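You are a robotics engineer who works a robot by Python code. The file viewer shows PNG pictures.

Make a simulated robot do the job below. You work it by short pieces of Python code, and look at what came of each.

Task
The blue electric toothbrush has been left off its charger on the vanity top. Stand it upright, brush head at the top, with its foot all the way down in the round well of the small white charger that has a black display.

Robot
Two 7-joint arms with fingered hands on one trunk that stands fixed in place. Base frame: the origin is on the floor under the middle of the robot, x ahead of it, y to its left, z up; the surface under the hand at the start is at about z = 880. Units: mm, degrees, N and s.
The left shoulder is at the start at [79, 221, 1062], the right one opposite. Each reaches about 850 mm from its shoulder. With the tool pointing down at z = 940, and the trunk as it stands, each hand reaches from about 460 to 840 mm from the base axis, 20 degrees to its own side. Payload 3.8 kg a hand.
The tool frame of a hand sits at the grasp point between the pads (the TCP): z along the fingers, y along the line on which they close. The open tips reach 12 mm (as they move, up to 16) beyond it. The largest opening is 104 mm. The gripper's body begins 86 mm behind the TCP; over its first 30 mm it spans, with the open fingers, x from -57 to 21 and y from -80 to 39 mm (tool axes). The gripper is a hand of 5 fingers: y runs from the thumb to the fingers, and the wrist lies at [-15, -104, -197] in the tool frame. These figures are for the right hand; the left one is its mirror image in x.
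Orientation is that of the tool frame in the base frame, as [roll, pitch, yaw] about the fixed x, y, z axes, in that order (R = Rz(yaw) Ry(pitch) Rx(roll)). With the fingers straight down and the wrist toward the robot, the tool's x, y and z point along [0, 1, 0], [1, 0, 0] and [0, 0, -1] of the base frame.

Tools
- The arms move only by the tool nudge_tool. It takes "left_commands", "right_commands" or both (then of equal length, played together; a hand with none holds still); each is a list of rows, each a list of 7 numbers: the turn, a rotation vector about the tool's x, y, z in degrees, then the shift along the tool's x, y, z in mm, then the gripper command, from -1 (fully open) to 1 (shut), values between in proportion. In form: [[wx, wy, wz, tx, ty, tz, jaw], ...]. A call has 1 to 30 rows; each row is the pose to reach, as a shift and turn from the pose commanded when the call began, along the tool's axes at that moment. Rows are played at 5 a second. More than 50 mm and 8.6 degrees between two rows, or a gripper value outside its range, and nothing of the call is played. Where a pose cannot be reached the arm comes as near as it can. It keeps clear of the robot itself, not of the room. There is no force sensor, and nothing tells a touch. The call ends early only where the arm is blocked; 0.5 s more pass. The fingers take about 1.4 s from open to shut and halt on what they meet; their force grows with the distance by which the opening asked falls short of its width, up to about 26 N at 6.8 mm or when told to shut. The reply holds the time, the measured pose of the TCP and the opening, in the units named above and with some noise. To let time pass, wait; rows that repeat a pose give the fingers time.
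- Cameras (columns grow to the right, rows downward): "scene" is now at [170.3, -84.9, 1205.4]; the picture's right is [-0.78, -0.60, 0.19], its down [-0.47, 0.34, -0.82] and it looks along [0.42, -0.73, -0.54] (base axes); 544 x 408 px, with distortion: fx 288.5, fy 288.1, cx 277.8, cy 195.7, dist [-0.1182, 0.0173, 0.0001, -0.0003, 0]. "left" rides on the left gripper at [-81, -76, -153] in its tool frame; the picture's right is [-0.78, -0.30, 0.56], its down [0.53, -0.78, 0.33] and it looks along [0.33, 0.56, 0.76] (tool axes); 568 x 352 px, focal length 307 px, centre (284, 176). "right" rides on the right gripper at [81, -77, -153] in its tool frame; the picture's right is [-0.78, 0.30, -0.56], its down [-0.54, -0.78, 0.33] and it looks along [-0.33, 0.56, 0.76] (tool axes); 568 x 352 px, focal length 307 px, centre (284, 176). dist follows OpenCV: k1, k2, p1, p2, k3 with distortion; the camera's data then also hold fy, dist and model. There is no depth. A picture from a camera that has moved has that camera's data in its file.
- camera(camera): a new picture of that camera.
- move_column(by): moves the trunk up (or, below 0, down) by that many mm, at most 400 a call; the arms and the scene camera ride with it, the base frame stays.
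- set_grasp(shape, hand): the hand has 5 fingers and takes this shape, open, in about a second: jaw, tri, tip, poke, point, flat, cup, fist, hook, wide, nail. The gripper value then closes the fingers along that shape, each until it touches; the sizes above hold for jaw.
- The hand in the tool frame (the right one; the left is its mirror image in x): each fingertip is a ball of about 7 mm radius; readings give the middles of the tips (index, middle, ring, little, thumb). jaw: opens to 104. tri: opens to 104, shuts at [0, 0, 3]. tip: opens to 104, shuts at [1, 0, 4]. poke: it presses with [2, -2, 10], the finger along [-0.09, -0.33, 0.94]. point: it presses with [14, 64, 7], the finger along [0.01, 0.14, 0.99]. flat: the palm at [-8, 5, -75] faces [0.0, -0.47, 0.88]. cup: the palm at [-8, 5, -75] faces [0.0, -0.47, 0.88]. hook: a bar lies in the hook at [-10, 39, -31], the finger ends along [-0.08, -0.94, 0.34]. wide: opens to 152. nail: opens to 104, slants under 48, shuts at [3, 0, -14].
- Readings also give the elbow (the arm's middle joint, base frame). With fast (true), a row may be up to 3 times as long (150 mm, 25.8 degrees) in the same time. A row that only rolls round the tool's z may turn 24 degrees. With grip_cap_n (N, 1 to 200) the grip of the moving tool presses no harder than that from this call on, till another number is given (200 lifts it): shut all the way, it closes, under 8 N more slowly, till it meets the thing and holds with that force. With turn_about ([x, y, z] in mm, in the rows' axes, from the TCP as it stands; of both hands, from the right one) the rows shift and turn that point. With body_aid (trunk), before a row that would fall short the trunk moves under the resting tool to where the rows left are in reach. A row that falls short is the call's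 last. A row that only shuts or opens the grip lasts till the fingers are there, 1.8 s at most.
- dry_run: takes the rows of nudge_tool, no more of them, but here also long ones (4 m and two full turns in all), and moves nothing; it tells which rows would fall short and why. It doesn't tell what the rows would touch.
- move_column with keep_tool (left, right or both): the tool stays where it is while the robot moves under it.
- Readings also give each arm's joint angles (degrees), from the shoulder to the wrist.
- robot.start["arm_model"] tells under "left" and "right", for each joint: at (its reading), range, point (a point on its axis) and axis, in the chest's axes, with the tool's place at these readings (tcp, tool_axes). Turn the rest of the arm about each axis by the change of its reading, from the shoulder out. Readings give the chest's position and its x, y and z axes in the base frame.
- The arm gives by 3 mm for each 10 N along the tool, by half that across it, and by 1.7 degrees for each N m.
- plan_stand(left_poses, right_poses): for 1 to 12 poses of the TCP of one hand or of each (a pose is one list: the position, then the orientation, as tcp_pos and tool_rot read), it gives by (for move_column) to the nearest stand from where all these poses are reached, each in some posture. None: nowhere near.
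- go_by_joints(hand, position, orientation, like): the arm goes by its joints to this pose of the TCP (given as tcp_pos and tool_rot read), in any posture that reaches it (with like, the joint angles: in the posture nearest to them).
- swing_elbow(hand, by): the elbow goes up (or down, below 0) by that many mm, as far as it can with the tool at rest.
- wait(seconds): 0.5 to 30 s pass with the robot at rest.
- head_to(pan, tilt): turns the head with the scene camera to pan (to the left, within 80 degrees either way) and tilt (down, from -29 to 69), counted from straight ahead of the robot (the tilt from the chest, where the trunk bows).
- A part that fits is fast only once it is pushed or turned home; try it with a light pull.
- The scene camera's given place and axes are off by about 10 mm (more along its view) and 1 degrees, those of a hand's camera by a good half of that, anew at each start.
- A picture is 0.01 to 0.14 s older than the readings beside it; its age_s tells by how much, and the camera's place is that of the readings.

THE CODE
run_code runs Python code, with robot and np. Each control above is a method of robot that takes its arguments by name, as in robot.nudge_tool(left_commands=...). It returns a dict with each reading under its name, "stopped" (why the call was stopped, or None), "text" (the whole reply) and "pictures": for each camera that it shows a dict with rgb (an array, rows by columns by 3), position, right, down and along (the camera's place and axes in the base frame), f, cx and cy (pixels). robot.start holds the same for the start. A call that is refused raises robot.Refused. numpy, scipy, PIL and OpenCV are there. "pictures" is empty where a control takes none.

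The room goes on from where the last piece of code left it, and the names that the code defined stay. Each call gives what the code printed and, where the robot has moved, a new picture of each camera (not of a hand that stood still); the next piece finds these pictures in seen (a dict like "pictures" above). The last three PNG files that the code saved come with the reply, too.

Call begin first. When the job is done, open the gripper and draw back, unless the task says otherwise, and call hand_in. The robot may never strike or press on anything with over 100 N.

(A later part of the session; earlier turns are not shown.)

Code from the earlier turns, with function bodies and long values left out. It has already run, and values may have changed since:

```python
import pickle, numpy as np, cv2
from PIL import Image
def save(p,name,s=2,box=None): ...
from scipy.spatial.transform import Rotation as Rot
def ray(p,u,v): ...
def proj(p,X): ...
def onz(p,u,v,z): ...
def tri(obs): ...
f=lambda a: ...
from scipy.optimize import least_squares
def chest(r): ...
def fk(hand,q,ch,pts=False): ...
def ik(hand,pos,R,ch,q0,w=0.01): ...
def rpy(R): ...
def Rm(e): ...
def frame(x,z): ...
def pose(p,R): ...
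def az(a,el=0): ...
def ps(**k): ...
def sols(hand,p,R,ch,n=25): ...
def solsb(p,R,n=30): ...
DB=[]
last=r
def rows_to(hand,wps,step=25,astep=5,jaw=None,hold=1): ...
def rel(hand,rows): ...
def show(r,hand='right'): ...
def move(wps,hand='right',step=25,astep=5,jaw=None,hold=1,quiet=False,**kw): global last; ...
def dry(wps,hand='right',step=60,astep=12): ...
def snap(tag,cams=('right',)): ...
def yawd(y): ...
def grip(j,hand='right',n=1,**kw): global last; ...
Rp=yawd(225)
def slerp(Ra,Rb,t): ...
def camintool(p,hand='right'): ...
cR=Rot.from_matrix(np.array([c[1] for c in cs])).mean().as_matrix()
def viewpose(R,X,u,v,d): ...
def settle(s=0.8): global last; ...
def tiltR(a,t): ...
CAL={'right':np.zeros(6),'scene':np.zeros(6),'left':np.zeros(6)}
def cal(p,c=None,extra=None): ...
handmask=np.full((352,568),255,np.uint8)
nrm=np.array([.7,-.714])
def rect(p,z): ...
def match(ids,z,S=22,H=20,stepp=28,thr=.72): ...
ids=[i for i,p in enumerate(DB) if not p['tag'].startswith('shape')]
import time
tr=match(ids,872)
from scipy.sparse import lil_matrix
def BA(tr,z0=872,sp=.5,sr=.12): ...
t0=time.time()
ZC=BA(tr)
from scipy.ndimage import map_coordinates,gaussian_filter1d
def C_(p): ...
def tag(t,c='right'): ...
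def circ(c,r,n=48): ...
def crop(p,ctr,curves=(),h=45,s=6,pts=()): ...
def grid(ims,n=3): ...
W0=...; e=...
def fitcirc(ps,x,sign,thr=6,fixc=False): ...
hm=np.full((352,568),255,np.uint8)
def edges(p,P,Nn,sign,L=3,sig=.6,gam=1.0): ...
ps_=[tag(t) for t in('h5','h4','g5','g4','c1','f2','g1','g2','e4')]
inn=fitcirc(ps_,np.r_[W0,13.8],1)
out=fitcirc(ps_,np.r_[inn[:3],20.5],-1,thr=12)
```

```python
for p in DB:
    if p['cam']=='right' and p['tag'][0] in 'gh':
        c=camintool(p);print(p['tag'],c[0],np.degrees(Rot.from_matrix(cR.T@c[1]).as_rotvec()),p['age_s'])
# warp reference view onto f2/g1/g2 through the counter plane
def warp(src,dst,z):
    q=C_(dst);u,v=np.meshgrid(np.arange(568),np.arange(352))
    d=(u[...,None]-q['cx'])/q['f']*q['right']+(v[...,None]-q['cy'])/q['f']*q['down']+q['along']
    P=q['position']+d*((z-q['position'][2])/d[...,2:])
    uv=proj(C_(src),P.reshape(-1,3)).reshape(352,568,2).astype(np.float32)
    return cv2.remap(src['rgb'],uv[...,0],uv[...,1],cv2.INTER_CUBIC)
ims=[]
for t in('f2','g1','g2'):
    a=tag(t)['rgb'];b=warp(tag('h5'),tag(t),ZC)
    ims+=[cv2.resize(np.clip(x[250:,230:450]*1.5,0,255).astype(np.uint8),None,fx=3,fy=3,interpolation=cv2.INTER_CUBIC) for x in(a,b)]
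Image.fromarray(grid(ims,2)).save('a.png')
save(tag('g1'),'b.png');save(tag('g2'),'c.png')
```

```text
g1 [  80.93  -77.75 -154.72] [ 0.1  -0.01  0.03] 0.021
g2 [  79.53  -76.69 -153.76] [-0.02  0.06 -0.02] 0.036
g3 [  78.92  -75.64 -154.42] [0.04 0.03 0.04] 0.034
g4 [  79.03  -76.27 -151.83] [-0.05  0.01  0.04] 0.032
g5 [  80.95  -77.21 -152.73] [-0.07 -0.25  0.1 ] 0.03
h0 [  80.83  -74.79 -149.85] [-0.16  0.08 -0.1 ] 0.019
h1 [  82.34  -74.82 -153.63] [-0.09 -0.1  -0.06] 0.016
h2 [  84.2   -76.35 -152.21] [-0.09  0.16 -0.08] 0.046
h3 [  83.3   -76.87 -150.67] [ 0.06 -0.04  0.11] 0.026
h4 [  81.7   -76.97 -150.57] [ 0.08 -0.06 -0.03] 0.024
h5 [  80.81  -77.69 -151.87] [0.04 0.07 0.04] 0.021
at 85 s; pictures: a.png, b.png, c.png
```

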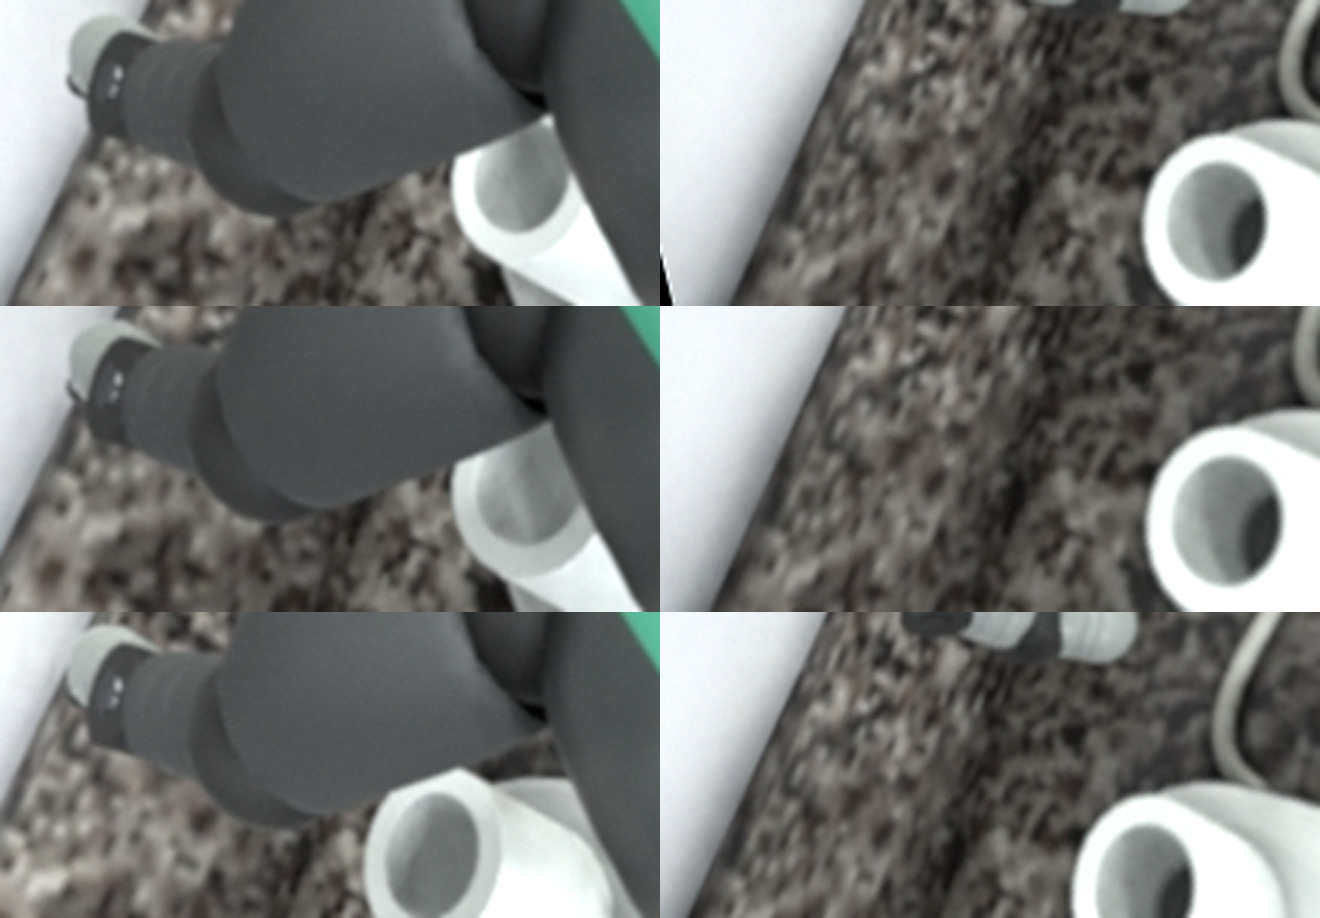

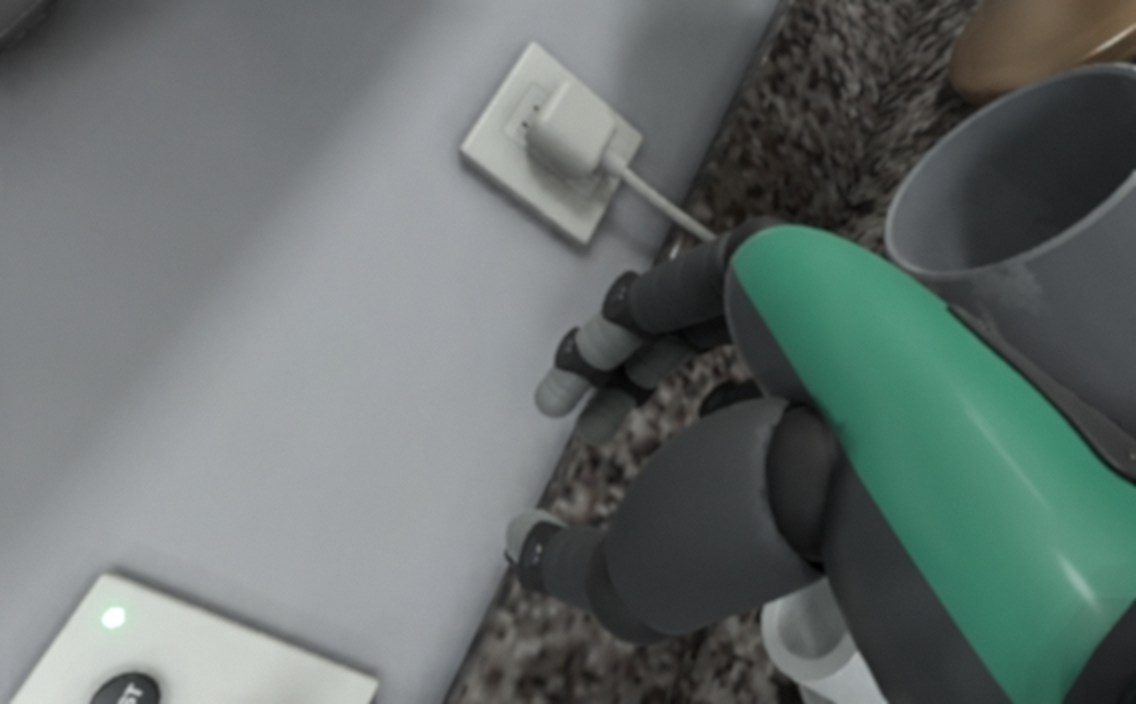

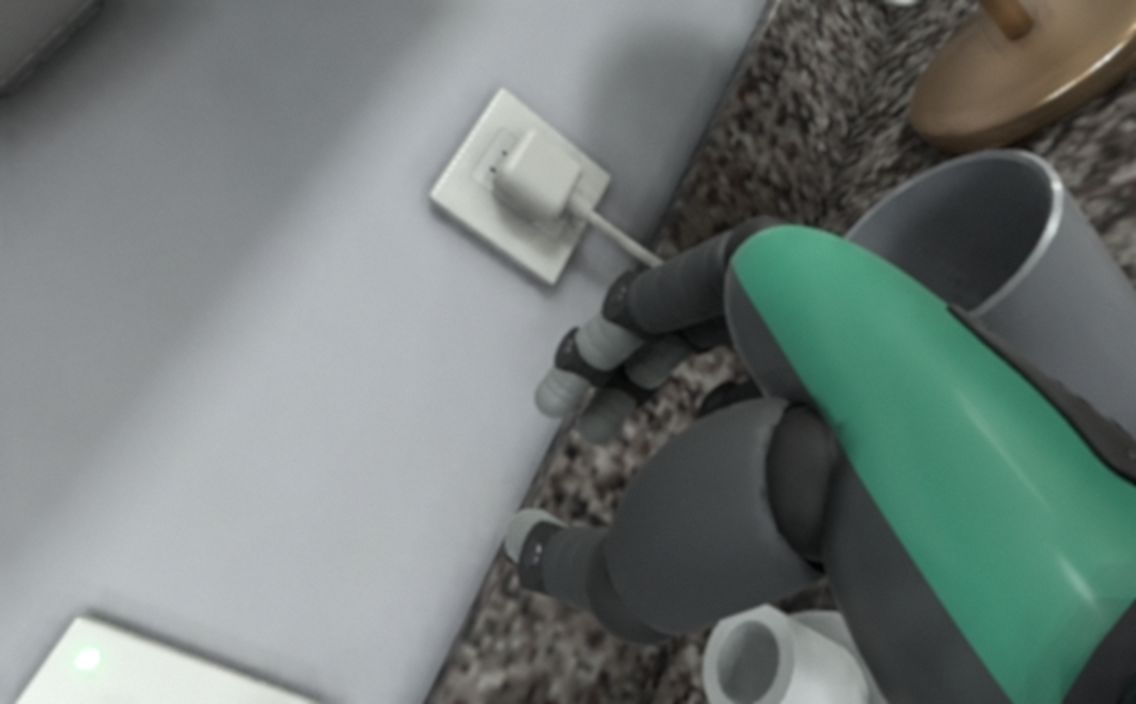

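```python
def g_(a): 
    g=np.log(cv2.cvtColor(a,cv2.COLOR_RGB2GRAY).astype(np.float32)+20);return g
def shift(a,b,box,S=8):
    x0,y0,x1,y1=box;B=cv2.copyMakeBorder(g_(b),S,S,S,S,cv2.BORDER_REPLICATE)
    c=cv2.matchTemplate(B[y0:y1+2*S,x0:x1+2*S],g_(a)[y0:y1,x0:x1],cv2.TM_CCOEFF_NORMED)
    j,i=np.unravel_index(c.argmax(),c.shape);return S-i,S-j,round(float(c.max()),2)
for t,box in(('f2',(355,322,380,345)),('g1',(355,322,380,345)),('g2',(335,330,350,350)),('e4',(385,305,425,345))):
    print(t,[shift(tag(t)['rgb'],warp(tag(s),tag(t),ZC),box) for s in('h5','h4','g5','g4','h3')])
A=[];b=[]
for p in DB:
    if p['cam']=='right' and 'rd' in p and p['tag'][0] in 'cdefgh':
        R=Rm(p['rd']['right_tool_rot']);t=np.array(p['rd']['right_tcp_pos'])
        A.append(np.c_[R,np.eye(3)]);b.append(p['position']-t)
x,*_=np.linalg.lstsq(np.vstack(A),np.concatenate(b),rcond=None);print(x,(np.vstack(A)@x-np.concatenate(b)).reshape(-1,3).std(0))
```

```text
f2 [(np.int64(2), np.int64(0), 0.99), (np.int64(2), np.int64(0), 0.98), (np.int64(2), np.int64(0), 0.69), (np.int64(1), np.int64(0), 0.89), (np.int64(-6), np.int64(-8), 0.23)]
g1 [(np.int64(2), np.int64(3), 0.99), (np.int64(2), np.int64(3), 0.97), (np.int64(2), np.int64(3), 0.72), (np.int64(1), np.int64(3), 0.87), (np.int64(-7), np.int64(-8), 0.38)]
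g2 [(np.int64(2), np.int64(1), 0.96), (np.int64(2), np.int64(1), 0.89), (np.int64(2), np.int64(1), 0.82), (np.int64(2), np.int64(1), 0.87), (np.int64(-7), np.int64(-8), 0.24)]
e4 [(np.int64(0), np.int64(0), 0.95), (np.int64(0), np.int64(0), 0.95), (np.int64(-2), np.int64(-8), 0.15), (np.int64(-8), np.int64(2), 0.12), (np.int64(0), np.int64(0), 0.97)]
[  81.04  -76.21 -152.35   -1.05    1.09   -0.61] [0.86 1.1  1.01]
at 85 s; pictures: none, as the robot has not moved
```

```python
def plane_axes(k,par):
    if k==0: return np.array([0,0,par[0]]),np.array([1.,0,0]),np.array([0,1.,0]),np.array([0,0,1.])
    a=np.radians(par[2]);n=np.array([np.cos(a),np.sin(a),0]);return n*par[1],np.array([-n[1],n[0],0]),np.array([0,0,1.]),-n
def P3(k,par,ab):
    o,e1,e2,n=plane_axes(k,par);ab=np.atleast_2d(ab);return o+ab[:,:1]*e1+ab[:,1:]*e2
def onplane(q,u,v,k,par):
    o,e1,e2,n=plane_axes(k,par);c,d=ray(q,u,v);X=c+d*((o-c)@n)/(d@n);return np.array([(X-o)@e1,(X-o)@e2])
GR={0:(100,-800,850,850),1:(-450,860,900,160)}
def getmask(p):
    if 'mask' in p: return p['mask']
    if p['cam']=='right': return hm if p['tag'][0] in 'efgh' else handmask
    if p['cam']=='left': return handmask[:,::-1].copy()
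    return np.full(p['rgb'].shape[:2],255,np.uint8)
def rect2(p,k,par):
    x0,y0,nx,ny=GR[k];gx,gy=np.meshgrid(np.arange(nx)+x0,np.arange(ny)+y0)
    q=C_(p);P=P3(k,par,np.c_[gx.ravel(),gy.ravel()]);n=plane_axes(k,par)[3]
    dep=(P-q['position'])@q['along'];uv=proj(q,P);dist=np.linalg.norm(P-q['position'],axis=1)
    uv[~((dep>50)&(dep/dist>0.6))]=-100
    mx=uv[:,0].reshape(ny,nx).astype(np.float32);my=uv[:,1].reshape(ny,nx).astype(np.float32)
    g=cv2.cvtColor(p['rgb'],cv2.COLOR_RGB2GRAY).astype(np.float32)
    im=cv2.remap(g,mx,my,cv2.INTER_CUBIC,borderMode=cv2.BORDER_REPLICATE)
    m=cv2.remap(getmask(p),mx,my,cv2.INTER_NEAREST)>0
    if k==0: nn=gx*nrm[0]+gy*nrm[1];m&=(nn>395)&(nn<par[1]-3)
    else: m&=(gy>884)&(gy<BT)
    m&=(((q['position']-P)@n)/dist).reshape(ny,nx)>0.36
    im=np.log(np.maximum(im,0)+20);im=cv2.GaussianBlur(im,(0,0),1.3)-cv2.GaussianBlur(im,(0,0),5)
    return im,m
# backsplash foot line
for t,uv in(('h5',(410/2,185/2)),('h4',(535/2,200/2)),('g5',(440/2,360/2)),('h3',(575/2,230/2))):
    X=onz(C_(tag(t)),*uv,ZC);print(X,X[:2]@nrm)
for t,uv in(('d1',(0,307/2)),('d1',(600/2,247/2)),('d1',(1000/2,206/2))):
    X=onz(C_(tag(t)),*uv,ZC);print(X,X[:2]@nrm)
BT=975
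best=[]
for d in range(890,950,4):
    par=[ZC,d,-45.6];a,ma=rect2(tag('h5'),1,par);b,mb=rect2(tag('g5'),1,par);m=ma&mb
    best.append((d,round(float(np.corrcoef(a[m],b[m])[0,1]),2)))
print(best)
```

```text
[ 844.48 -458.52  880.3 ] 918.5184569648155
[ 892.13 -435.02  880.3 ] 935.0972790287748
[ 791.62 -524.87  880.3 ] 928.8936779300419
[ 879.63 -439.91  880.3 ] 929.8371649864861
[ 203.44 -346.93  880.3 ] 390.1146028517109
[ 440.31 -110.65  880.3 ] 387.2269205142092
[1115.43  565.35  880.3 ] 377.14122317173667
[(890, 0.02), (894, -0.01), (898, -0.04), (902, -0.06), (906, -0.06), (910, 0.01), (914, 0.18), (918, 0.46), (922, 0.7), (926, 0.75), (930, 0.57), (934, 0.31), (938, 0.09), (942, -0.06), (946, -0.12)]
at 85 s; pictures: none, as the robot has not moved
```

```python
import scipy.sparse as sps
from scipy.sparse.linalg import spsolve
from scipy.optimize._numdiff import approx_derivative,group_columns
PAR=np.array([ZC,924.5,-45.0])
def match2(ids,k,par,S=8,H=12,stepp=22,thr=.8):
    x0,y0,nx,ny=GR[k]
    RR={i:rect2(DB[i],k,par) for i in ids};EM={i:cv2.erode(RR[i][1].astype(np.uint8),np.ones((2*H+1,2*H+1)))>0 for i in ids}
    QQ={i:C_(DB[i]) for i in ids};out=[]
    for y in range(H+S,ny-H-S,stepp):
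        for x in range(H+S,nx-H-S,stepp):
            vs=[i for i in ids if EM[i][y,x]]
            if len(vs)<2: continue
            best=[];X=P3(k,par,[x+x0,y+y0])[0]
            vs.sort(key=lambda i:np.linalg.norm(DB[i]['position']-X))
            for ref in vs[:4]:
                T=RR[ref][0][y-H:y+H+1,x-H:x+H+1];obs=[(ref,x,y)]
                if T.std()>0.2 or T.std()<0.025: continue
                for i in vs:
                    if i==ref: continue
                    c=cv2.matchTemplate(RR[i][0][y-H-S:y+H+S+1,x-H-S:x+H+S+1],T,cv2.TM_CCOEFF_NORMED)
                    b,a=np.unravel_index(c.argmax(),c.shape)
                    if c[b,a]<thr or min(a,b)<1 or max(a,b)>2*S-1: continue
                    da=.5*(c[b,a-1]-c[b,a+1])/(c[b,a-1]-2*c[b,a]+c[b,a+1]);db=.5*(c[b-1,a]-c[b+1,a])/(c[b-1,a]-2*c[b,a]+c[b+1,a])
                    obs.append((i,x+a+da-S,y+b+db-S))
                if len(obs)>len(best): best=obs
            if len(best)>2: out.append((k,[(i,*proj(QQ[i],P3(k,par,[a+x0,b+y0]))[0]) for i,a,b in best]))
    return out
def BA2(tr,sp=1.2,sr=.2,sig=.2):
    global PAR
    vid=sorted({o[0] for k,t in tr for o in t});vi={i:k for k,i in enumerate(vid)}
    O=np.array([(n,*o) for n,(k,t) in enumerate(tr) for o in t]);T=O[:,0].astype(int);V=O[:,1].astype(int);UV=O[:,2:]
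    K=np.array([k for k,t in tr]);QQ={i:C_(DB[i]) for i in vid}
    P0=np.array([np.median([onplane(QQ[i],u,v,k,PAR) for i,u,v in t],0) for k,t in tr])
    cams=['right','scene','left'];nv=len(vid);o1=21;o2=o1+6*nv
    x=np.r_[np.concatenate([CAL[c] for c in cams]),PAR,np.concatenate([DB[i].get('ex',np.zeros(6)) for i in vid]),P0.ravel()]
    sel={i:np.where(V==i)[0] for i in vid}
    def res(x):
        ab=x[o2:].reshape(-1,2);P=np.where(K[:,None]==0,P3(0,x[18:21],ab),P3(1,x[18:21],ab));E=np.zeros_like(UV)
        for i in vid:
            k=cams.index(DB[i]['cam']);q=cal(DB[i],x[6*k:6*k+6],x[o1+6*vi[i]:o1+6*vi[i]+6])
            E[sel[i]]=proj(q,P[T[sel[i]]])-UV[sel[i]]
        return np.r_[E.ravel()/sig,(x[o1:o2].reshape(-1,6)/[sp,sp,sp,sr,sr,sr]).ravel(),x[:18]/np.tile([8,8,8,1,1,1],3)]
    rr=[];cc=[]
    for n,(t,i) in enumerate(zip(T,V)):
        k=cams.index(DB[i]['cam']);cols=list(range(6*k,6*k+6))+[18,19,20]+list(range(o1+6*vi[i],o1+6*vi[i]+6))+[o2+2*t,o2+2*t+1]
        rr+=[2*n]*17+[2*n+1]*17;cc+=cols*2
    rr+=list(2*len(O)+np.arange(6*nv+18));cc+=list(o1+np.arange(6*nv))+list(range(18))
    J=sps.csr_matrix((np.ones(len(rr)),(rr,cc)),shape=(2*len(O)+6*nv+18,len(x)));gr=group_columns(J)
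    for it in range(14):
        f0=res(x);Jm=approx_derivative(res,x,method='2-point',abs_step=1e-5,sparsity=(J,gr),f0=f0)
        n=np.linalg.norm(f0[:2*len(O)].reshape(-1,2),axis=1);c=max(2,20/1.6**it)
        w=np.r_[np.repeat(1/(1+(n/c)**2),2),np.ones(6*nv+18)];Wm=sps.diags(w)
        Hh=(Jm.T@Wm@Jm).tocsc();x=x+spsolve(Hh+1e-6*sps.eye(len(x)),-Jm.T@(w*f0))
    E=np.linalg.norm(res(x)[:2*len(O)].reshape(-1,2)*sig,axis=1)
    PAR=x[18:21].copy();print('median err',np.median(E),'par',PAR)
    for k,c in enumerate(cams): CAL[c]=x[6*k:6*k+6].copy();print(c,CAL[c])
    for i in vid:
        DB[i]['ex']=x[o1+6*vi[i]:o1+6*vi[i]+6].copy()
        print(DB[i]['tag'],DB[i]['cam'],len(sel[i]),(K[T[sel[i]]]==1).sum(),np.median(E[sel[i]]).round(2),DB[i]['ex'])
t0=time.time()
tr2=match2(ids,0,PAR)+match2(ids,1,PAR,stepp=13);print(len(tr2),time.time()-t0)
BA2(tr2);print(time.time()-t0)
```

```text
1076 49.76022982597351
median err 0.05470494805167654 par [879.69 928.05 -44.86]
right [ 2.76  0.98  4.51 -0.15  0.01  0.18]
scene [-4.98 -8.01 11.11  0.33  0.24 -0.65]
left [-0.28  2.57  8.22  0.09  0.01  0.  ]
c0 right 500 94 0.06 [-0.01 -0.16 -0.27 -0.02 -0.07  0.03]
c0 scene 903 213 0.05 [ 0.12  0.2   0.01  0.    0.01 -0.01]
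c1 right 386 73 0.05 [-0.7   0.06  1.19 -0.05 -0.07 -0.07]
c2 right 305 41 0.04 [ 0.09 -0.39  0.55  0.07  0.04  0.05]
c3 right 165 0 0.06 [ 0.58 -0.56  0.97 -0.11  0.02  0.02]
d1 right 60 0 0.06 [-0.1   0.06 -0.57 -0.05  0.03 -0.08]
d2 right 61 0 0.06 [-0.67 -0.28 -0.87  0.02 -0.06  0.07]
e1 right 123 0 0.07 [ 1.88 -0.34  0.05  0.16 -0.08 -0.02]
e2 right 284 40 0.06 [-1.26 -0.29  1.67  0.08  0.04 -0.01]
e3 right 298 153 0.07 [ 0.83  0.77  0.04 -0.05  0.11 -0.08]
e4 right 141 69 0.06 [-0.11 -0.01 -0.14 -0.05  0.16 -0.07]
f1 right 140 77 0.07 [ 0.11 -0.61 -0.   -0.13  0.07  0.04]
f1 scene 578 41 0.04 [-0.02  0.17  0.16 -0.    0.02 -0.01]
f2 right 97 74 0.06 [-0.15  0.48  0.9  -0.02 -0.03  0.08]
f2 scene 577 40 0.05 [ 0.13  0.12  0.08 -0.01  0.01 -0.01]
g1 right 75 66 0.06 [ 0.55 -0.2   0.75  0.04 -0.07  0.02]
g2 right 95 73 0.04 [-0.63 -0.12 -0.43  0.09 -0.03  0.04]
g3 right 253 169 0.06 [-0.71 -0.    0.39 -0.12  0.01 -0.02]
g4 right 345 218 0.05 [-0.14 -1.12 -1.04 -0.07  0.06  0.01]
g5 right 276 177 0.05 [ 0.74  0.32  0.15  0.    0.17 -0.03]
h0 right 71 0 0.07 [-0.29 -0.1  -0.76  0.09 -0.04  0.08]
h1 right 88 0 0.12 [ 0.    0.97  0.52  0.1  -0.12  0.04]
h2 right 228 4 0.05 [ 0.59  1.03  0.25  0.05 -0.05  0.04]
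h3 right 221 45 0.06 [ 0.51  0.65 -0.27 -0.    0.03 -0.1 ]
h4 right 170 44 0.06 [ 0.18  0.22 -1.41 -0.01  0.04  0.06]
h5 right 154 59 0.08 [-1.39  0.44 -0.78 -0.06 -0.13 -0.07]
s_a scene 696 203 0.06 [ 0.12 -0.96 -0.99 -0.03 -0.02 -0.03]
s_b scene 850 204 0.06 [-0.23  0.22  0.2   0.02 -0.    0.01]
s_c scene 436 74 0.06 [-0.95  0.1   1.46  0.04 -0.    0.03]
s_0 scene 792 210 0.06 [ 0.72 -0.04 -0.67 -0.01 -0.01 -0.01]
r_0 right 363 84 0.05 [ 0.16 -0.79 -0.81  0.03 -0.01 -0.01]
l_0 left 179 0 0.04 [-0.01  0.06  0.19  0.    0.    0.  ]
66.46396231651306
at 85 s; pictures: none, as the robot has not moved
```

```python
ZC=PAR[0]
for t,box in(('f2',(355,322,380,345)),('g1',(355,322,380,345)),('g2',(335,330,350,350)),('e4',(385,305,425,345))):
    print(t,[shift(tag(t)['rgb'],warp(tag(s),tag(t),ZC),box) for s in('h5','h4','g4')])
inn=fitcirc(ps_,np.r_[W0,13.8],1)
out=fitcirc(ps_,np.r_[inn[:3],20.5],-1,thr=12)
Image.fromarray(grid([crop(p,inn[:3],[circ(inn[:3],inn[3]),circ(out[:3],out[3]),circ(inn[:3]-[0,0,37],inn[3])],h=40,s=5) for p in ps_])).save('a.png')
ims=[]
for t in('f2','g1','g2','h5'):
    p=tag(t);i=[k for k,d in enumerate(DB) if d is p][0];im=p['rgb'].copy()
    for k,tt in tr2:
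        for o in tt:
            if o[0]==i: cv2.circle(im,(int(o[1]),int(o[2])),1,(255,0,0) if k else (0,255,0),-1)
    ims.append(im)
Image.fromarray(grid(ims,2)).save('b.png')
```

```text
f2 [(np.int64(0), np.int64(0), 0.99), (np.int64(0), np.int64(0), 0.99), (np.int64(0), np.int64(0), 0.89)]
g1 [(np.int64(0), np.int64(0), 0.99), (np.int64(0), np.int64(0), 0.99), (np.int64(0), np.int64(0), 0.86)]
g2 [(np.int64(0), np.int64(0), 0.99), (np.int64(0), np.int64(0), 0.91), (np.int64(0), np.int64(0), 0.87)]
e4 [(np.int64(0), np.int64(0), 0.95), (np.int64(0), np.int64(0), 0.95), (np.int64(-8), np.int64(2), 0.12)]
[ 712.97 -429.54  939.39   13.66] 344 0.1951067418576194
[ 712.44 -429.26  940.13   20.89] 212 0.1971963881260272
at 85 s; pictures: a.png, b.png
```

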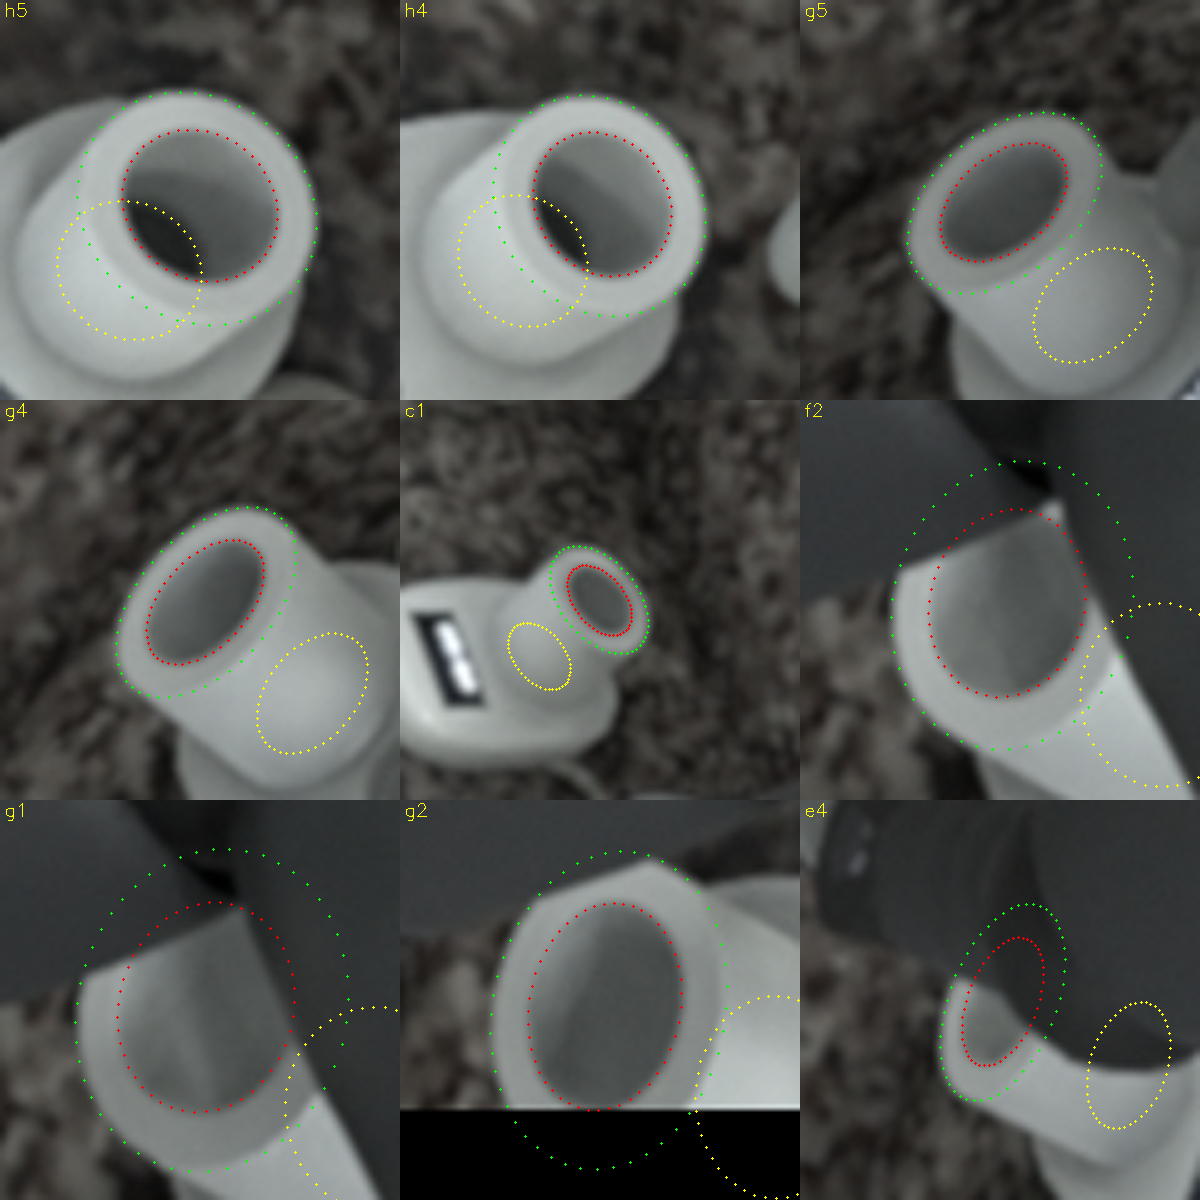

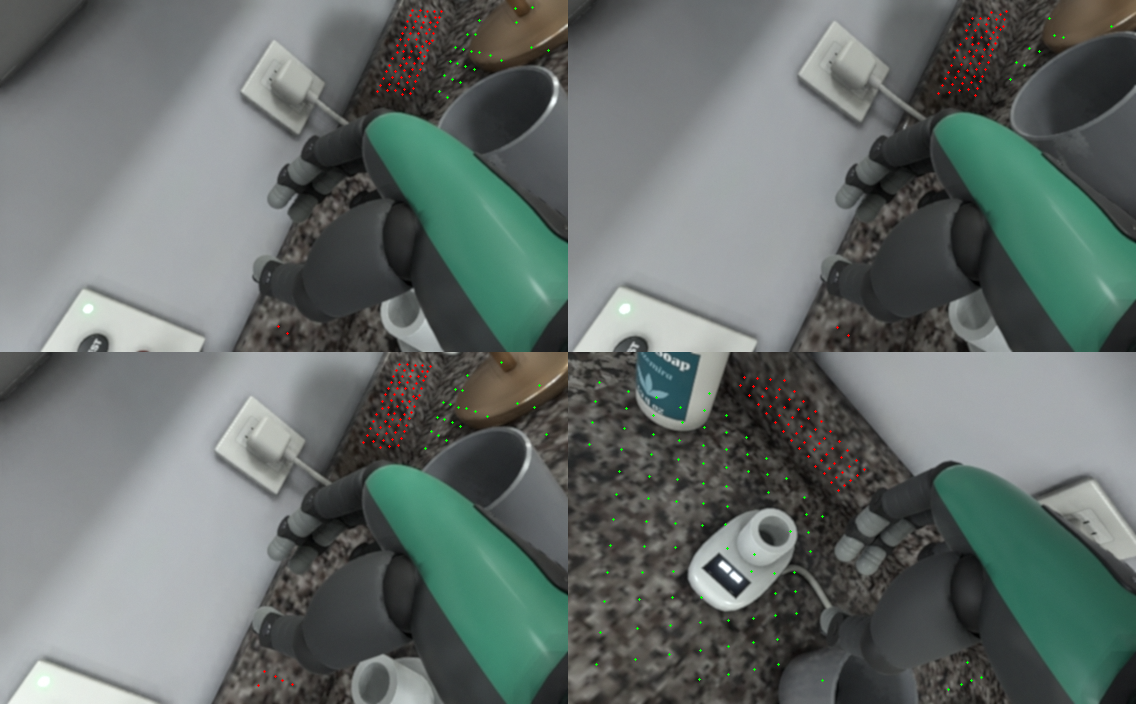

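```python
def teal(p):
    a=p['rgb'].astype(float);return (a[...,1]+a[...,2])/2-a[...,0]
def silpts(q,A,d,s,r):
    c=A+np.outer(s,d);v=c-q['position'];vp=v-np.outer(v@d,d);D=np.linalg.norm(vp,axis=1,keepdims=True);vp=vp/D
    n=np.cross(d,vp);r=np.broadcast_to(r,s.shape)[:,None];k=r/D
    return [c+r*(sg*n*np.sqrt(1-k*k)-vp*k) for sg in(1,-1)],c
def siledges(p,q,A,d,s,r,L=4,mask=None):
    (a,b),c=silpts(q,A,d,s,r);g=teal(p);out=[];cc=proj(q,c)
    t=proj(q,c+d)-cc;t/=np.linalg.norm(t,axis=1,keepdims=True);n0=np.c_[t[:,1],-t[:,0]]
    ss=np.arange(-L-1,L+1.01,.1)
    for P in(a,b):
        u=proj(q,P);n=n0*np.sign(((u-cc)*n0).sum(1))[:,None]
        pr=np.mean([map_coordinates(g,[u[:,1,None]+k*t[:,1,None]+n[:,1,None]*ss,u[:,0,None]+k*t[:,0,None]+n[:,0,None]*ss],order=3,mode='nearest') for k in(-1,0,1)],0)
        dd=-gaussian_filter1d(pr,4,order=1,axis=1)*10;k=dd.argmax(1);e=u+n*ss[k,None]
        ok=(k>8)&(k<len(ss)-9)&(dd.max(1)>4)&(e[:,0]>2)&(e[:,1]>2)&(e[:,0]<g.shape[1]-3)&(e[:,1]<g.shape[0]-3)
        if mask is not None: ok&=map_coordinates(mask,[e[:,1],e[:,0]],order=0)>0
        out.append((e,n,ok))
    return out
F,e=tri([(C_(tag('c1')),278/2,361/2),(C_(tag('c2')),331/2,378/2),(C_(tag('c3')),460/2,404/2),(C_(tag('d1')),535/2,478/2)]);print(F,e)
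N,e=tri([(C_(tag('c1')),350/2,617/2),(C_(tag('c3')),299/2,684/2),(C_(tag('d1')),229/2,597/2),(C_(tag('d2')),262/2,440/2),(C_(tag('e2')),637/2,208/2)]);print(N,e)
Hd,e=tri([(C_(tag('r_0')),524/3,912/3),(C_(tag('d1')),35/2,673/2),(C_(tag('d2')),101/2,354/2),(C_(tag('e2')),594/2,137/2)]);print(Hd,e)
print(np.linalg.norm(N-F),np.linalg.norm(Hd-F))
KN=np.array([0,20,40,60,80,100,120,140,160.]);sS=np.arange(5,156,3.)
bv=[tag(t) for t in('c1','c2','c3','d1','d2','h0','h1','h2','e1','e2','e3','r_0')]
x=np.r_[0,0,0,0,[13,13.5,14,14,14,14,13,11.5,9.5]]
d0=(N-F)/np.linalg.norm(N-F);e1=np.cross(d0,[0,0,1]);e1/=np.linalg.norm(e1);e2=np.cross(e1,d0)
def ax(x):
    A=F+x[0]*e1+x[1]*e2;B=F+160*d0+x[2]*e1+x[3]*e2;return A,(B-A)/np.linalg.norm(B-A)
for it in range(3):
    A,d=ax(x);D=[(C_(p),siledges(p,C_(p),A,d,sS,np.interp(sS,KN,x[4:]),L=4-it,mask=handmask)) for p in bv]
    def res(y):
        A,d=ax(y);o=[]
        for q,ee in D:
            for P,(e,n,ok) in zip(silpts(q,A,d,sS,np.interp(sS,KN,y[4:]))[0],ee): o.append(((proj(q,P)-e)*n).sum(1)[ok])
        return np.concatenate(o)
    s=least_squares(res,x,loss='cauchy',f_scale=.3);x=s.x
A0,D0=ax(x);RP=x[4:].copy();print(A0,D0*100,RP,len(s.fun),np.median(abs(s.fun)),'yaw',np.degrees(np.arctan2(D0[1],D0[0])))
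def ring(A,d,s,r,n=40):
    e1=np.cross(d,[.3,.5,.8]);e1/=np.linalg.norm(e1);e2=np.cross(d,e1);a=np.linspace(0,2*np.pi,n,endpoint=False)
    return A+s*d+r*(np.outer(np.cos(a),e1)+np.outer(np.sin(a),e2))
Image.fromarray(grid([crop(p,A0+20*D0,[*silpts(C_(p),A0,D0,sS,np.interp(sS,KN,RP))[0],ring(A0,D0,0,RP[0])],h=40) for p in [tag(t) for t in('c1','c2','c3','d1','h1','h2')]])).save('a.png')
```

```text
[ 443.82 -303.77  898.15] [0.4, 0.6, 0.9, 1.1]
[ 335.62 -412.13  900.31] [2.0, 0.2, 0.5, 2.6, 1.3]
[ 293.76 -453.47  896.31] [0.7, 0.9, 0.5, 0.6]
153.14694647369373 211.9750644473828
[ 443.8  -303.86  892.88] [-70.68 -70.66   3.25] [13.77 13.72 13.7  13.7  13.79 13.48 11.41 10.26  8.  ] 932 0.20145203357051095 yaw -135.00802003833167
at 85 s; pictures: a.png
```

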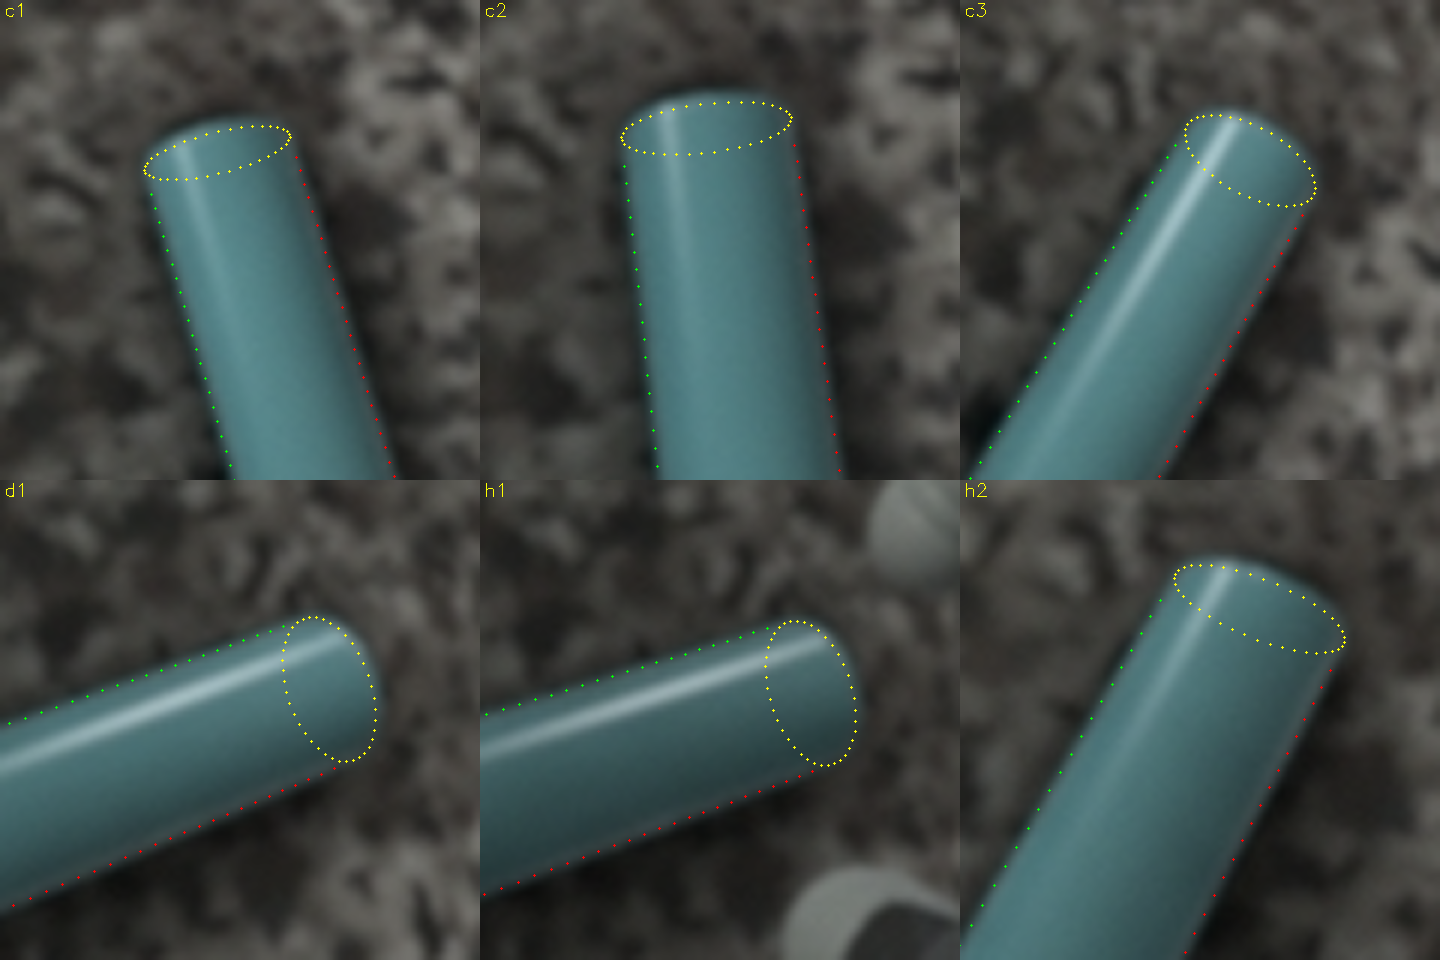

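```python
WC=np.array([712.9,-429.5,939.5])
cup=fitcirc([tag(t) for t in('g4','g5','e2','e3','c0')],np.r_[tri([(C_(tag('g4')),630/2,205/2),(C_(tag('e3')),508/2,437/2),(C_(tag('c0')),270,139)])[0],39],1,thr=3)
Gp=A0+103*D0+[0,0,1.0];Rg=frame(D0,[0,0,-1]);print(Gp)
move([([600,-400,1070],yawd(90)),([470,-380,1060],yawd(130)),([400,-370,1040],yawd(180)),([380,-370,990],Rp)],astep=5)
grip(-.2,n=2)
move([(Gp+[0,0,35],Rg)],step=15);settle();p,s=snap('k1',('right','scene'))
def over(p,curves,s=2,box=None,name='a.png'):
    im=cv2.resize(p['rgb'],None,fx=s,fy=s,interpolation=cv2.INTER_CUBIC)
    for k,cv in enumerate(curves):
        for a in (proj(C_(p),cv)+.5)*s-.5:
            if np.isfinite(a).all() and abs(a).max()<1e4: cv2.circle(im,tuple(a.round().astype(int)),1+(len(cv)<8),[(255,0,0),(0,255,0),(255,255,0),(0,128,255),(255,0,255)][k%5],-1)
    if box: im=im[box[1]*s:box[3]*s,box[0]*s:box[2]*s]
    Image.fromarray(im).save(name)
def tips(r): return np.array(r['right_tcp_pos'])+np.array(r['right_fingertips'])@Rm(r['right_tool_rot']).T
over(p,[*silpts(C_(p),A0,D0,sS,np.interp(sS,KN,RP))[0],tips(last)],name='a.png')
over(s,[*silpts(C_(s),A0,D0,sS,np.interp(sS,KN,RP))[0],tips(last)],s=5,box=(220,190,380,310),name='b.png')
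```

```text
[ 578.97 -478.99  984.45   34.42] 202 0.28491070367928073
[ 371.   -376.64  897.23]
t 92.5 stop None p [ 380.6 -370.1  990.3] dp [ 0.6 -0.1  0.3] dR [ 0.14 -0.   -0.2 ] w 28.3 q [83.6, 74.3, -78.4, 90.4, 120.5, -107.3, -113.4] el [140.6, -493.0, 1189.5]
t 95.1 stop None p [ 371.6 -376.7  932.9] dp [ 0.6  -0.06  0.67] dR [ 0.05 -0.04  0.21] w 59.8 q [77.6, 74.1, -80.6, 89.8, 117.0, -102.4, -117.3] el [142.6, -492.8, 1175.6]
at 96 s; pictures: scene, right, a.png, b.png
```

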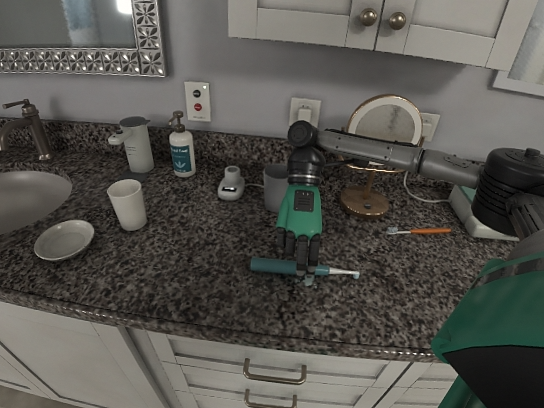

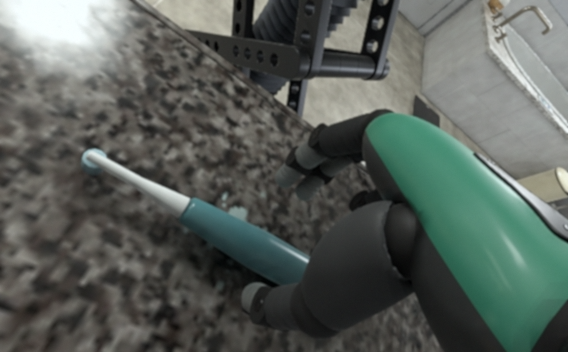

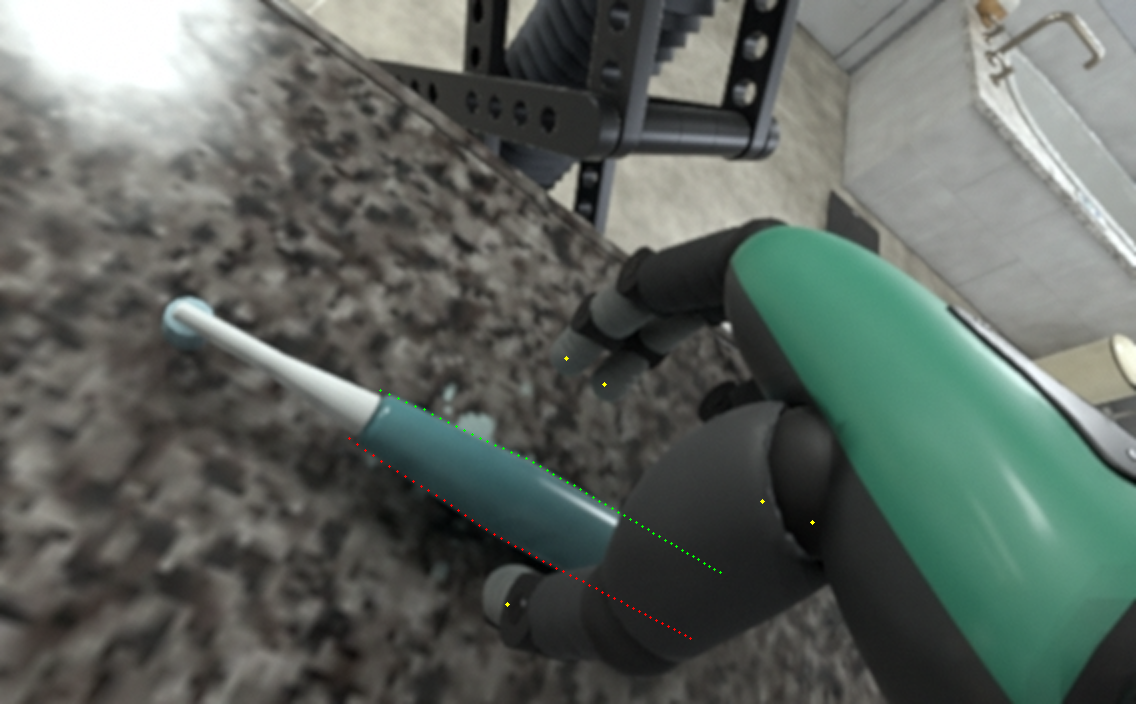

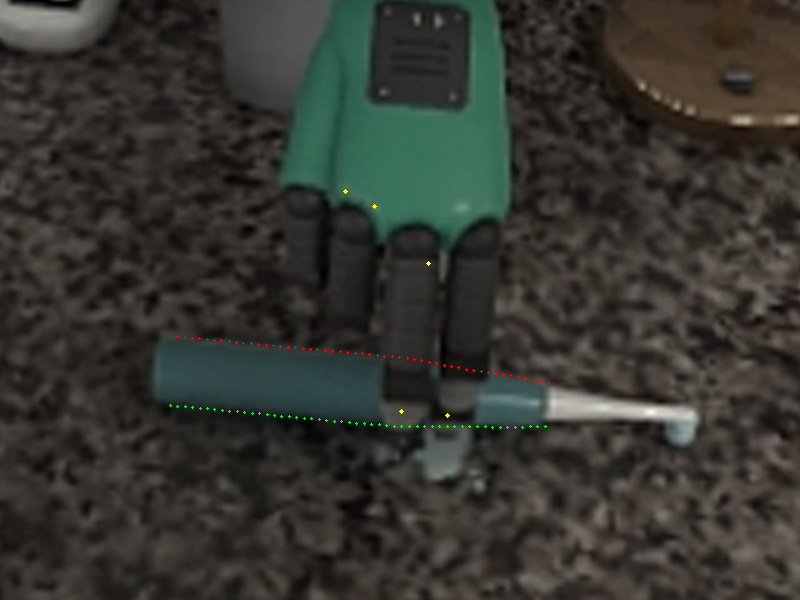

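```python
Gp=A0+99*D0+[0,0,0.5]
move([(Gp+[0,0,20],Rg),(Gp,Rg)],step=7);settle();p,s=snap('k2',('right','scene'))
print(tips(last),Gp)
over(p,[*silpts(C_(p),A0,D0,sS,np.interp(sS,KN,RP))[0],tips(last)],name='a.png')
```

```text
t 97.5 stop None p [ 374.  -372.6  898.8] dp [0.17 1.21 2.2 ] dR [ 0.05 -0.04  0.21] w 59.8 q [74.2, 72.0, -81.6, 87.6, 115.4, -98.7, -119.6] el [144.3, -489.8, 1164.3]
[[ 341.34 -351.8   894.76]
 [ 353.1  -339.96  894.04]
 [ 397.68 -358.51  952.79]
 [ 406.11 -351.29  957.95]
 [ 401.71 -400.15  895.7 ]] [ 373.83 -373.81  896.6 ]
at 98 s; pictures: scene, right, a.png
```

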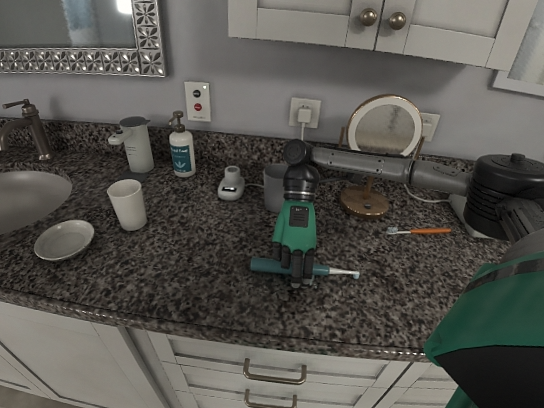

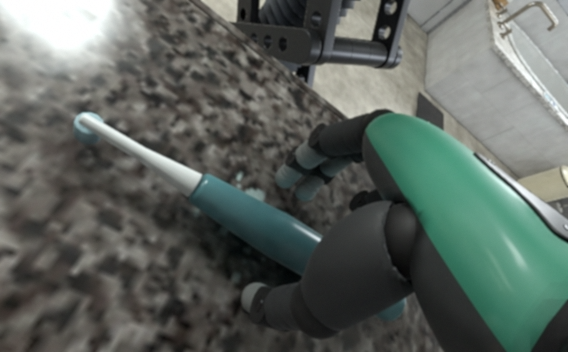

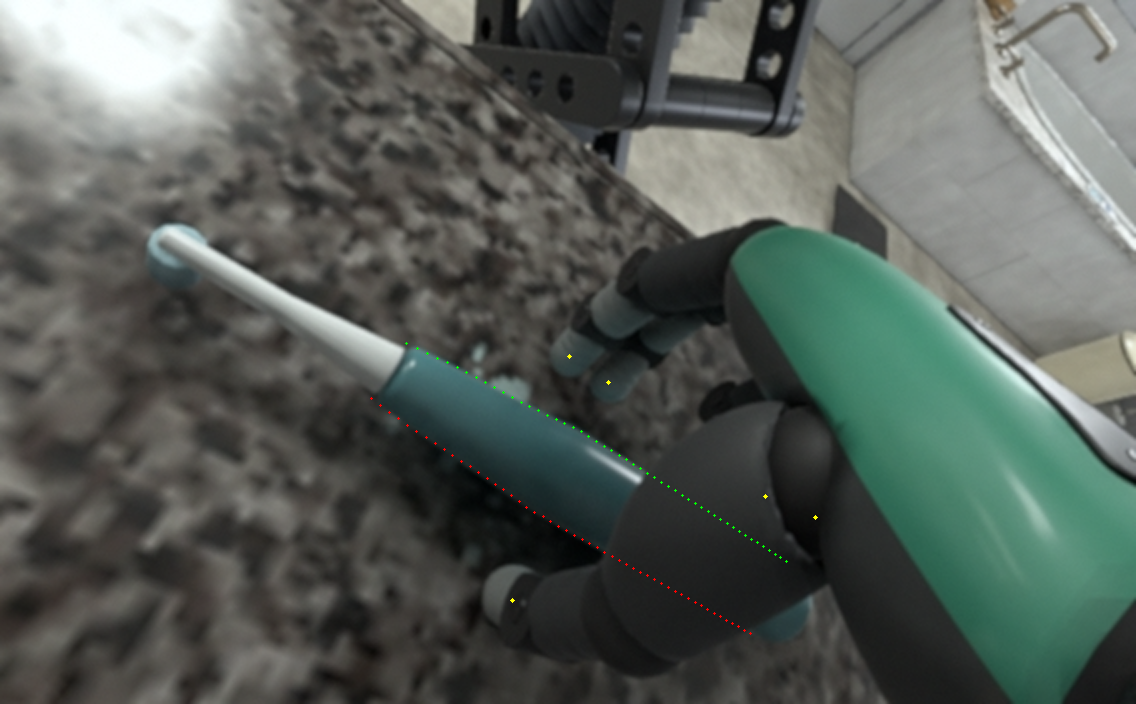

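```python
REF=[DB[i] for i in ids if DB[i]['cam']=='right']
def rays(q):
    h,w=q['rgb'].shape[:2];u,v=np.meshgrid(np.arange(w),np.arange(h));uv=np.stack([u,v],-1).reshape(-1,1,2).astype(float)
    K=np.array([[q['f'],0,q['cx']],[0,q.get('fy',q['f']),q['cy']],[0,0,1]])
    xy=cv2.undistortPointsIter(uv,K,np.array(q.get('dist',np.zeros(5))),None,None,(3,30,1e-8)).reshape(h,w,2)
    return xy[...,:1]*q['right']+xy[...,1:]*q['down']+q['along']
def bp(g):
    g=np.log(np.maximum(g,0)+20);return cv2.GaussianBlur(g,(0,0),.8)-cv2.GaussianBlur(g,(0,0),4)
def gray(p): return cv2.cvtColor(p['rgb'],cv2.COLOR_RGB2GRAY).astype(np.float32)
def localize(p,mask=None,H=8,S=6,stp=10,thr=.85,refs=None,verbose=True,sp=1.2,sr=.2):
    p.pop('ex',None);q=C_(p);d=rays(q);c=q['position'];h,w=d.shape[:2]
    n1=-plane_axes(1,PAR)[3];t0=(PAR[0]-c[2])/d[...,2];t1=(PAR[1]-c@n1)/(d@n1)
    t0[t0<0]=1e5;t1[t1<0]=1e5;K=(t1<t0);P=c+d*np.minimum(t0,t1)[...,None]
    ok=np.where(K,(P[...,2]<975)&(P[...,2]>PAR[0]+3),(P@n1>400)&(P@n1<PAR[1]-3))&(np.minimum(t0,t1)<900)
    ok&=(getmask(p) if mask is None else mask)>0
    A=bp(gray(p));M={}
    for ref in (refs or REF):
        qr=C_(ref);Pf=P.reshape(-1,3);v=Pf-qr['position'];dist=np.linalg.norm(v,axis=1);good=(v@qr['along'])/dist>.6
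        good&=np.where(K.ravel(),v@n1,-v[:,2])/dist>.4;good&=dist<600
        uv=proj(qr,Pf);uv[~good]=-100;uv=uv.reshape(h,w,2).astype(np.float32)
        m=(cv2.remap(getmask(ref),uv[...,0],uv[...,1],cv2.INTER_NEAREST)>0)&ok
        m=cv2.erode(m.astype(np.uint8),np.ones((2*H+1,2*H+1)),borderValue=0)>0
        if m.sum()<30: continue
        B=bp(cv2.remap(gray(ref),uv[...,0],uv[...,1],cv2.INTER_CUBIC,borderMode=cv2.BORDER_REPLICATE));Ap=cv2.copyMakeBorder(A,S,S,S,S,cv2.BORDER_CONSTANT)
        for y in range(H+1,h-H-1,stp):
            for x in range(H+1,w-H-1,stp):
                if not m[y,x]: continue
                T=B[y-H:y+H+1,x-H:x+H+1]
                if not .02<T.std()<.2: continue
                cc=cv2.matchTemplate(Ap[y-H:y+H+2*S+1,x-H:x+H+2*S+1],T,cv2.TM_CCOEFF_NORMED);b,a=np.unravel_index(cc.argmax(),cc.shape)
                if cc[b,a]<thr or min(a,b)<1 or max(a,b)>2*S-1: continue
                da=.5*(cc[b,a-1]-cc[b,a+1])/(cc[b,a-1]-2*cc[b,a]+cc[b,a+1]);db=.5*(cc[b-1,a]-cc[b+1,a])/(cc[b-1,a]-2*cc[b,a]+cc[b+1,a])
                M.setdefault((x,y),[]).append((x+a+da-S,y+b+db-S))
    X=np.array([P[y,x] for x,y in M]);U=np.array([np.median(v,0) for v in M.values()])
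    def res(e): return np.r_[((proj(cal(p,extra=e),X)-U)/.15).ravel(),e/[sp,sp,sp,sr,sr,sr]]
    s=least_squares(res,np.zeros(6),loss='soft_l1',f_scale=2);s=least_squares(res,s.x,loss='cauchy',f_scale=2)
    p['ex']=s.x;p['XU']=(X,U)
    if verbose: print(p['tag'],p['cam'],'n',len(X),'med',round(float(np.median(abs(s.fun[:-6]))*.15),3),'ex',s.x)
# camera in the tool frame from the calibrated poses
cs=[camintool({**C_(p)}) for p in DB if p['cam']=='right' and 'rd' in p and 'ex' in p]
CT=np.mean([c[0] for c in cs],0);CR=Rot.from_matrix(np.array([c[1] for c in cs])).mean().as_matrix();print(CT,np.std([c[0] for c in cs],0))
def toolpose(p):
    q=C_(p);A=np.stack([q['right'],q['down'],q['along']],1);R=A@CR.T;return q['position']-R@CT,R
t0=time.time()
for t in('k1','k2'):
    p=tag(t);localize(p);tp,R=toolpose(p);print(tp,p['rd']['right_tcp_pos'],'axis in tool',R.T@(A0+99*D0-tp),R.T@D0*100)
print(time.time()-t0)
```

```text
[  76.94  -73.74 -150.31] [1.23 1.03 1.1 ]
k1 right n 664 med 0.153 ex [ 0.79  0.42  0.36  0.15 -0.31  0.03]
[ 370.67 -374.77  932.56] [371.6, -376.7, 933.2] axis in tool [-4.21 -1.65 36.34] [100.     0.22   0.32]
k2 right n 665 med 0.169 ex [ 0.36  0.25  1.37  0.01 -0.08 -0.07]
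[ 373.81 -371.71  897.47] [374.1, -372.6, 898.7] axis in tool [ 1.43 -1.5   1.42] [100.     0.22   0.1 ]
9.737959384918213
at 98 s; pictures: none, as the robot has not moved
```

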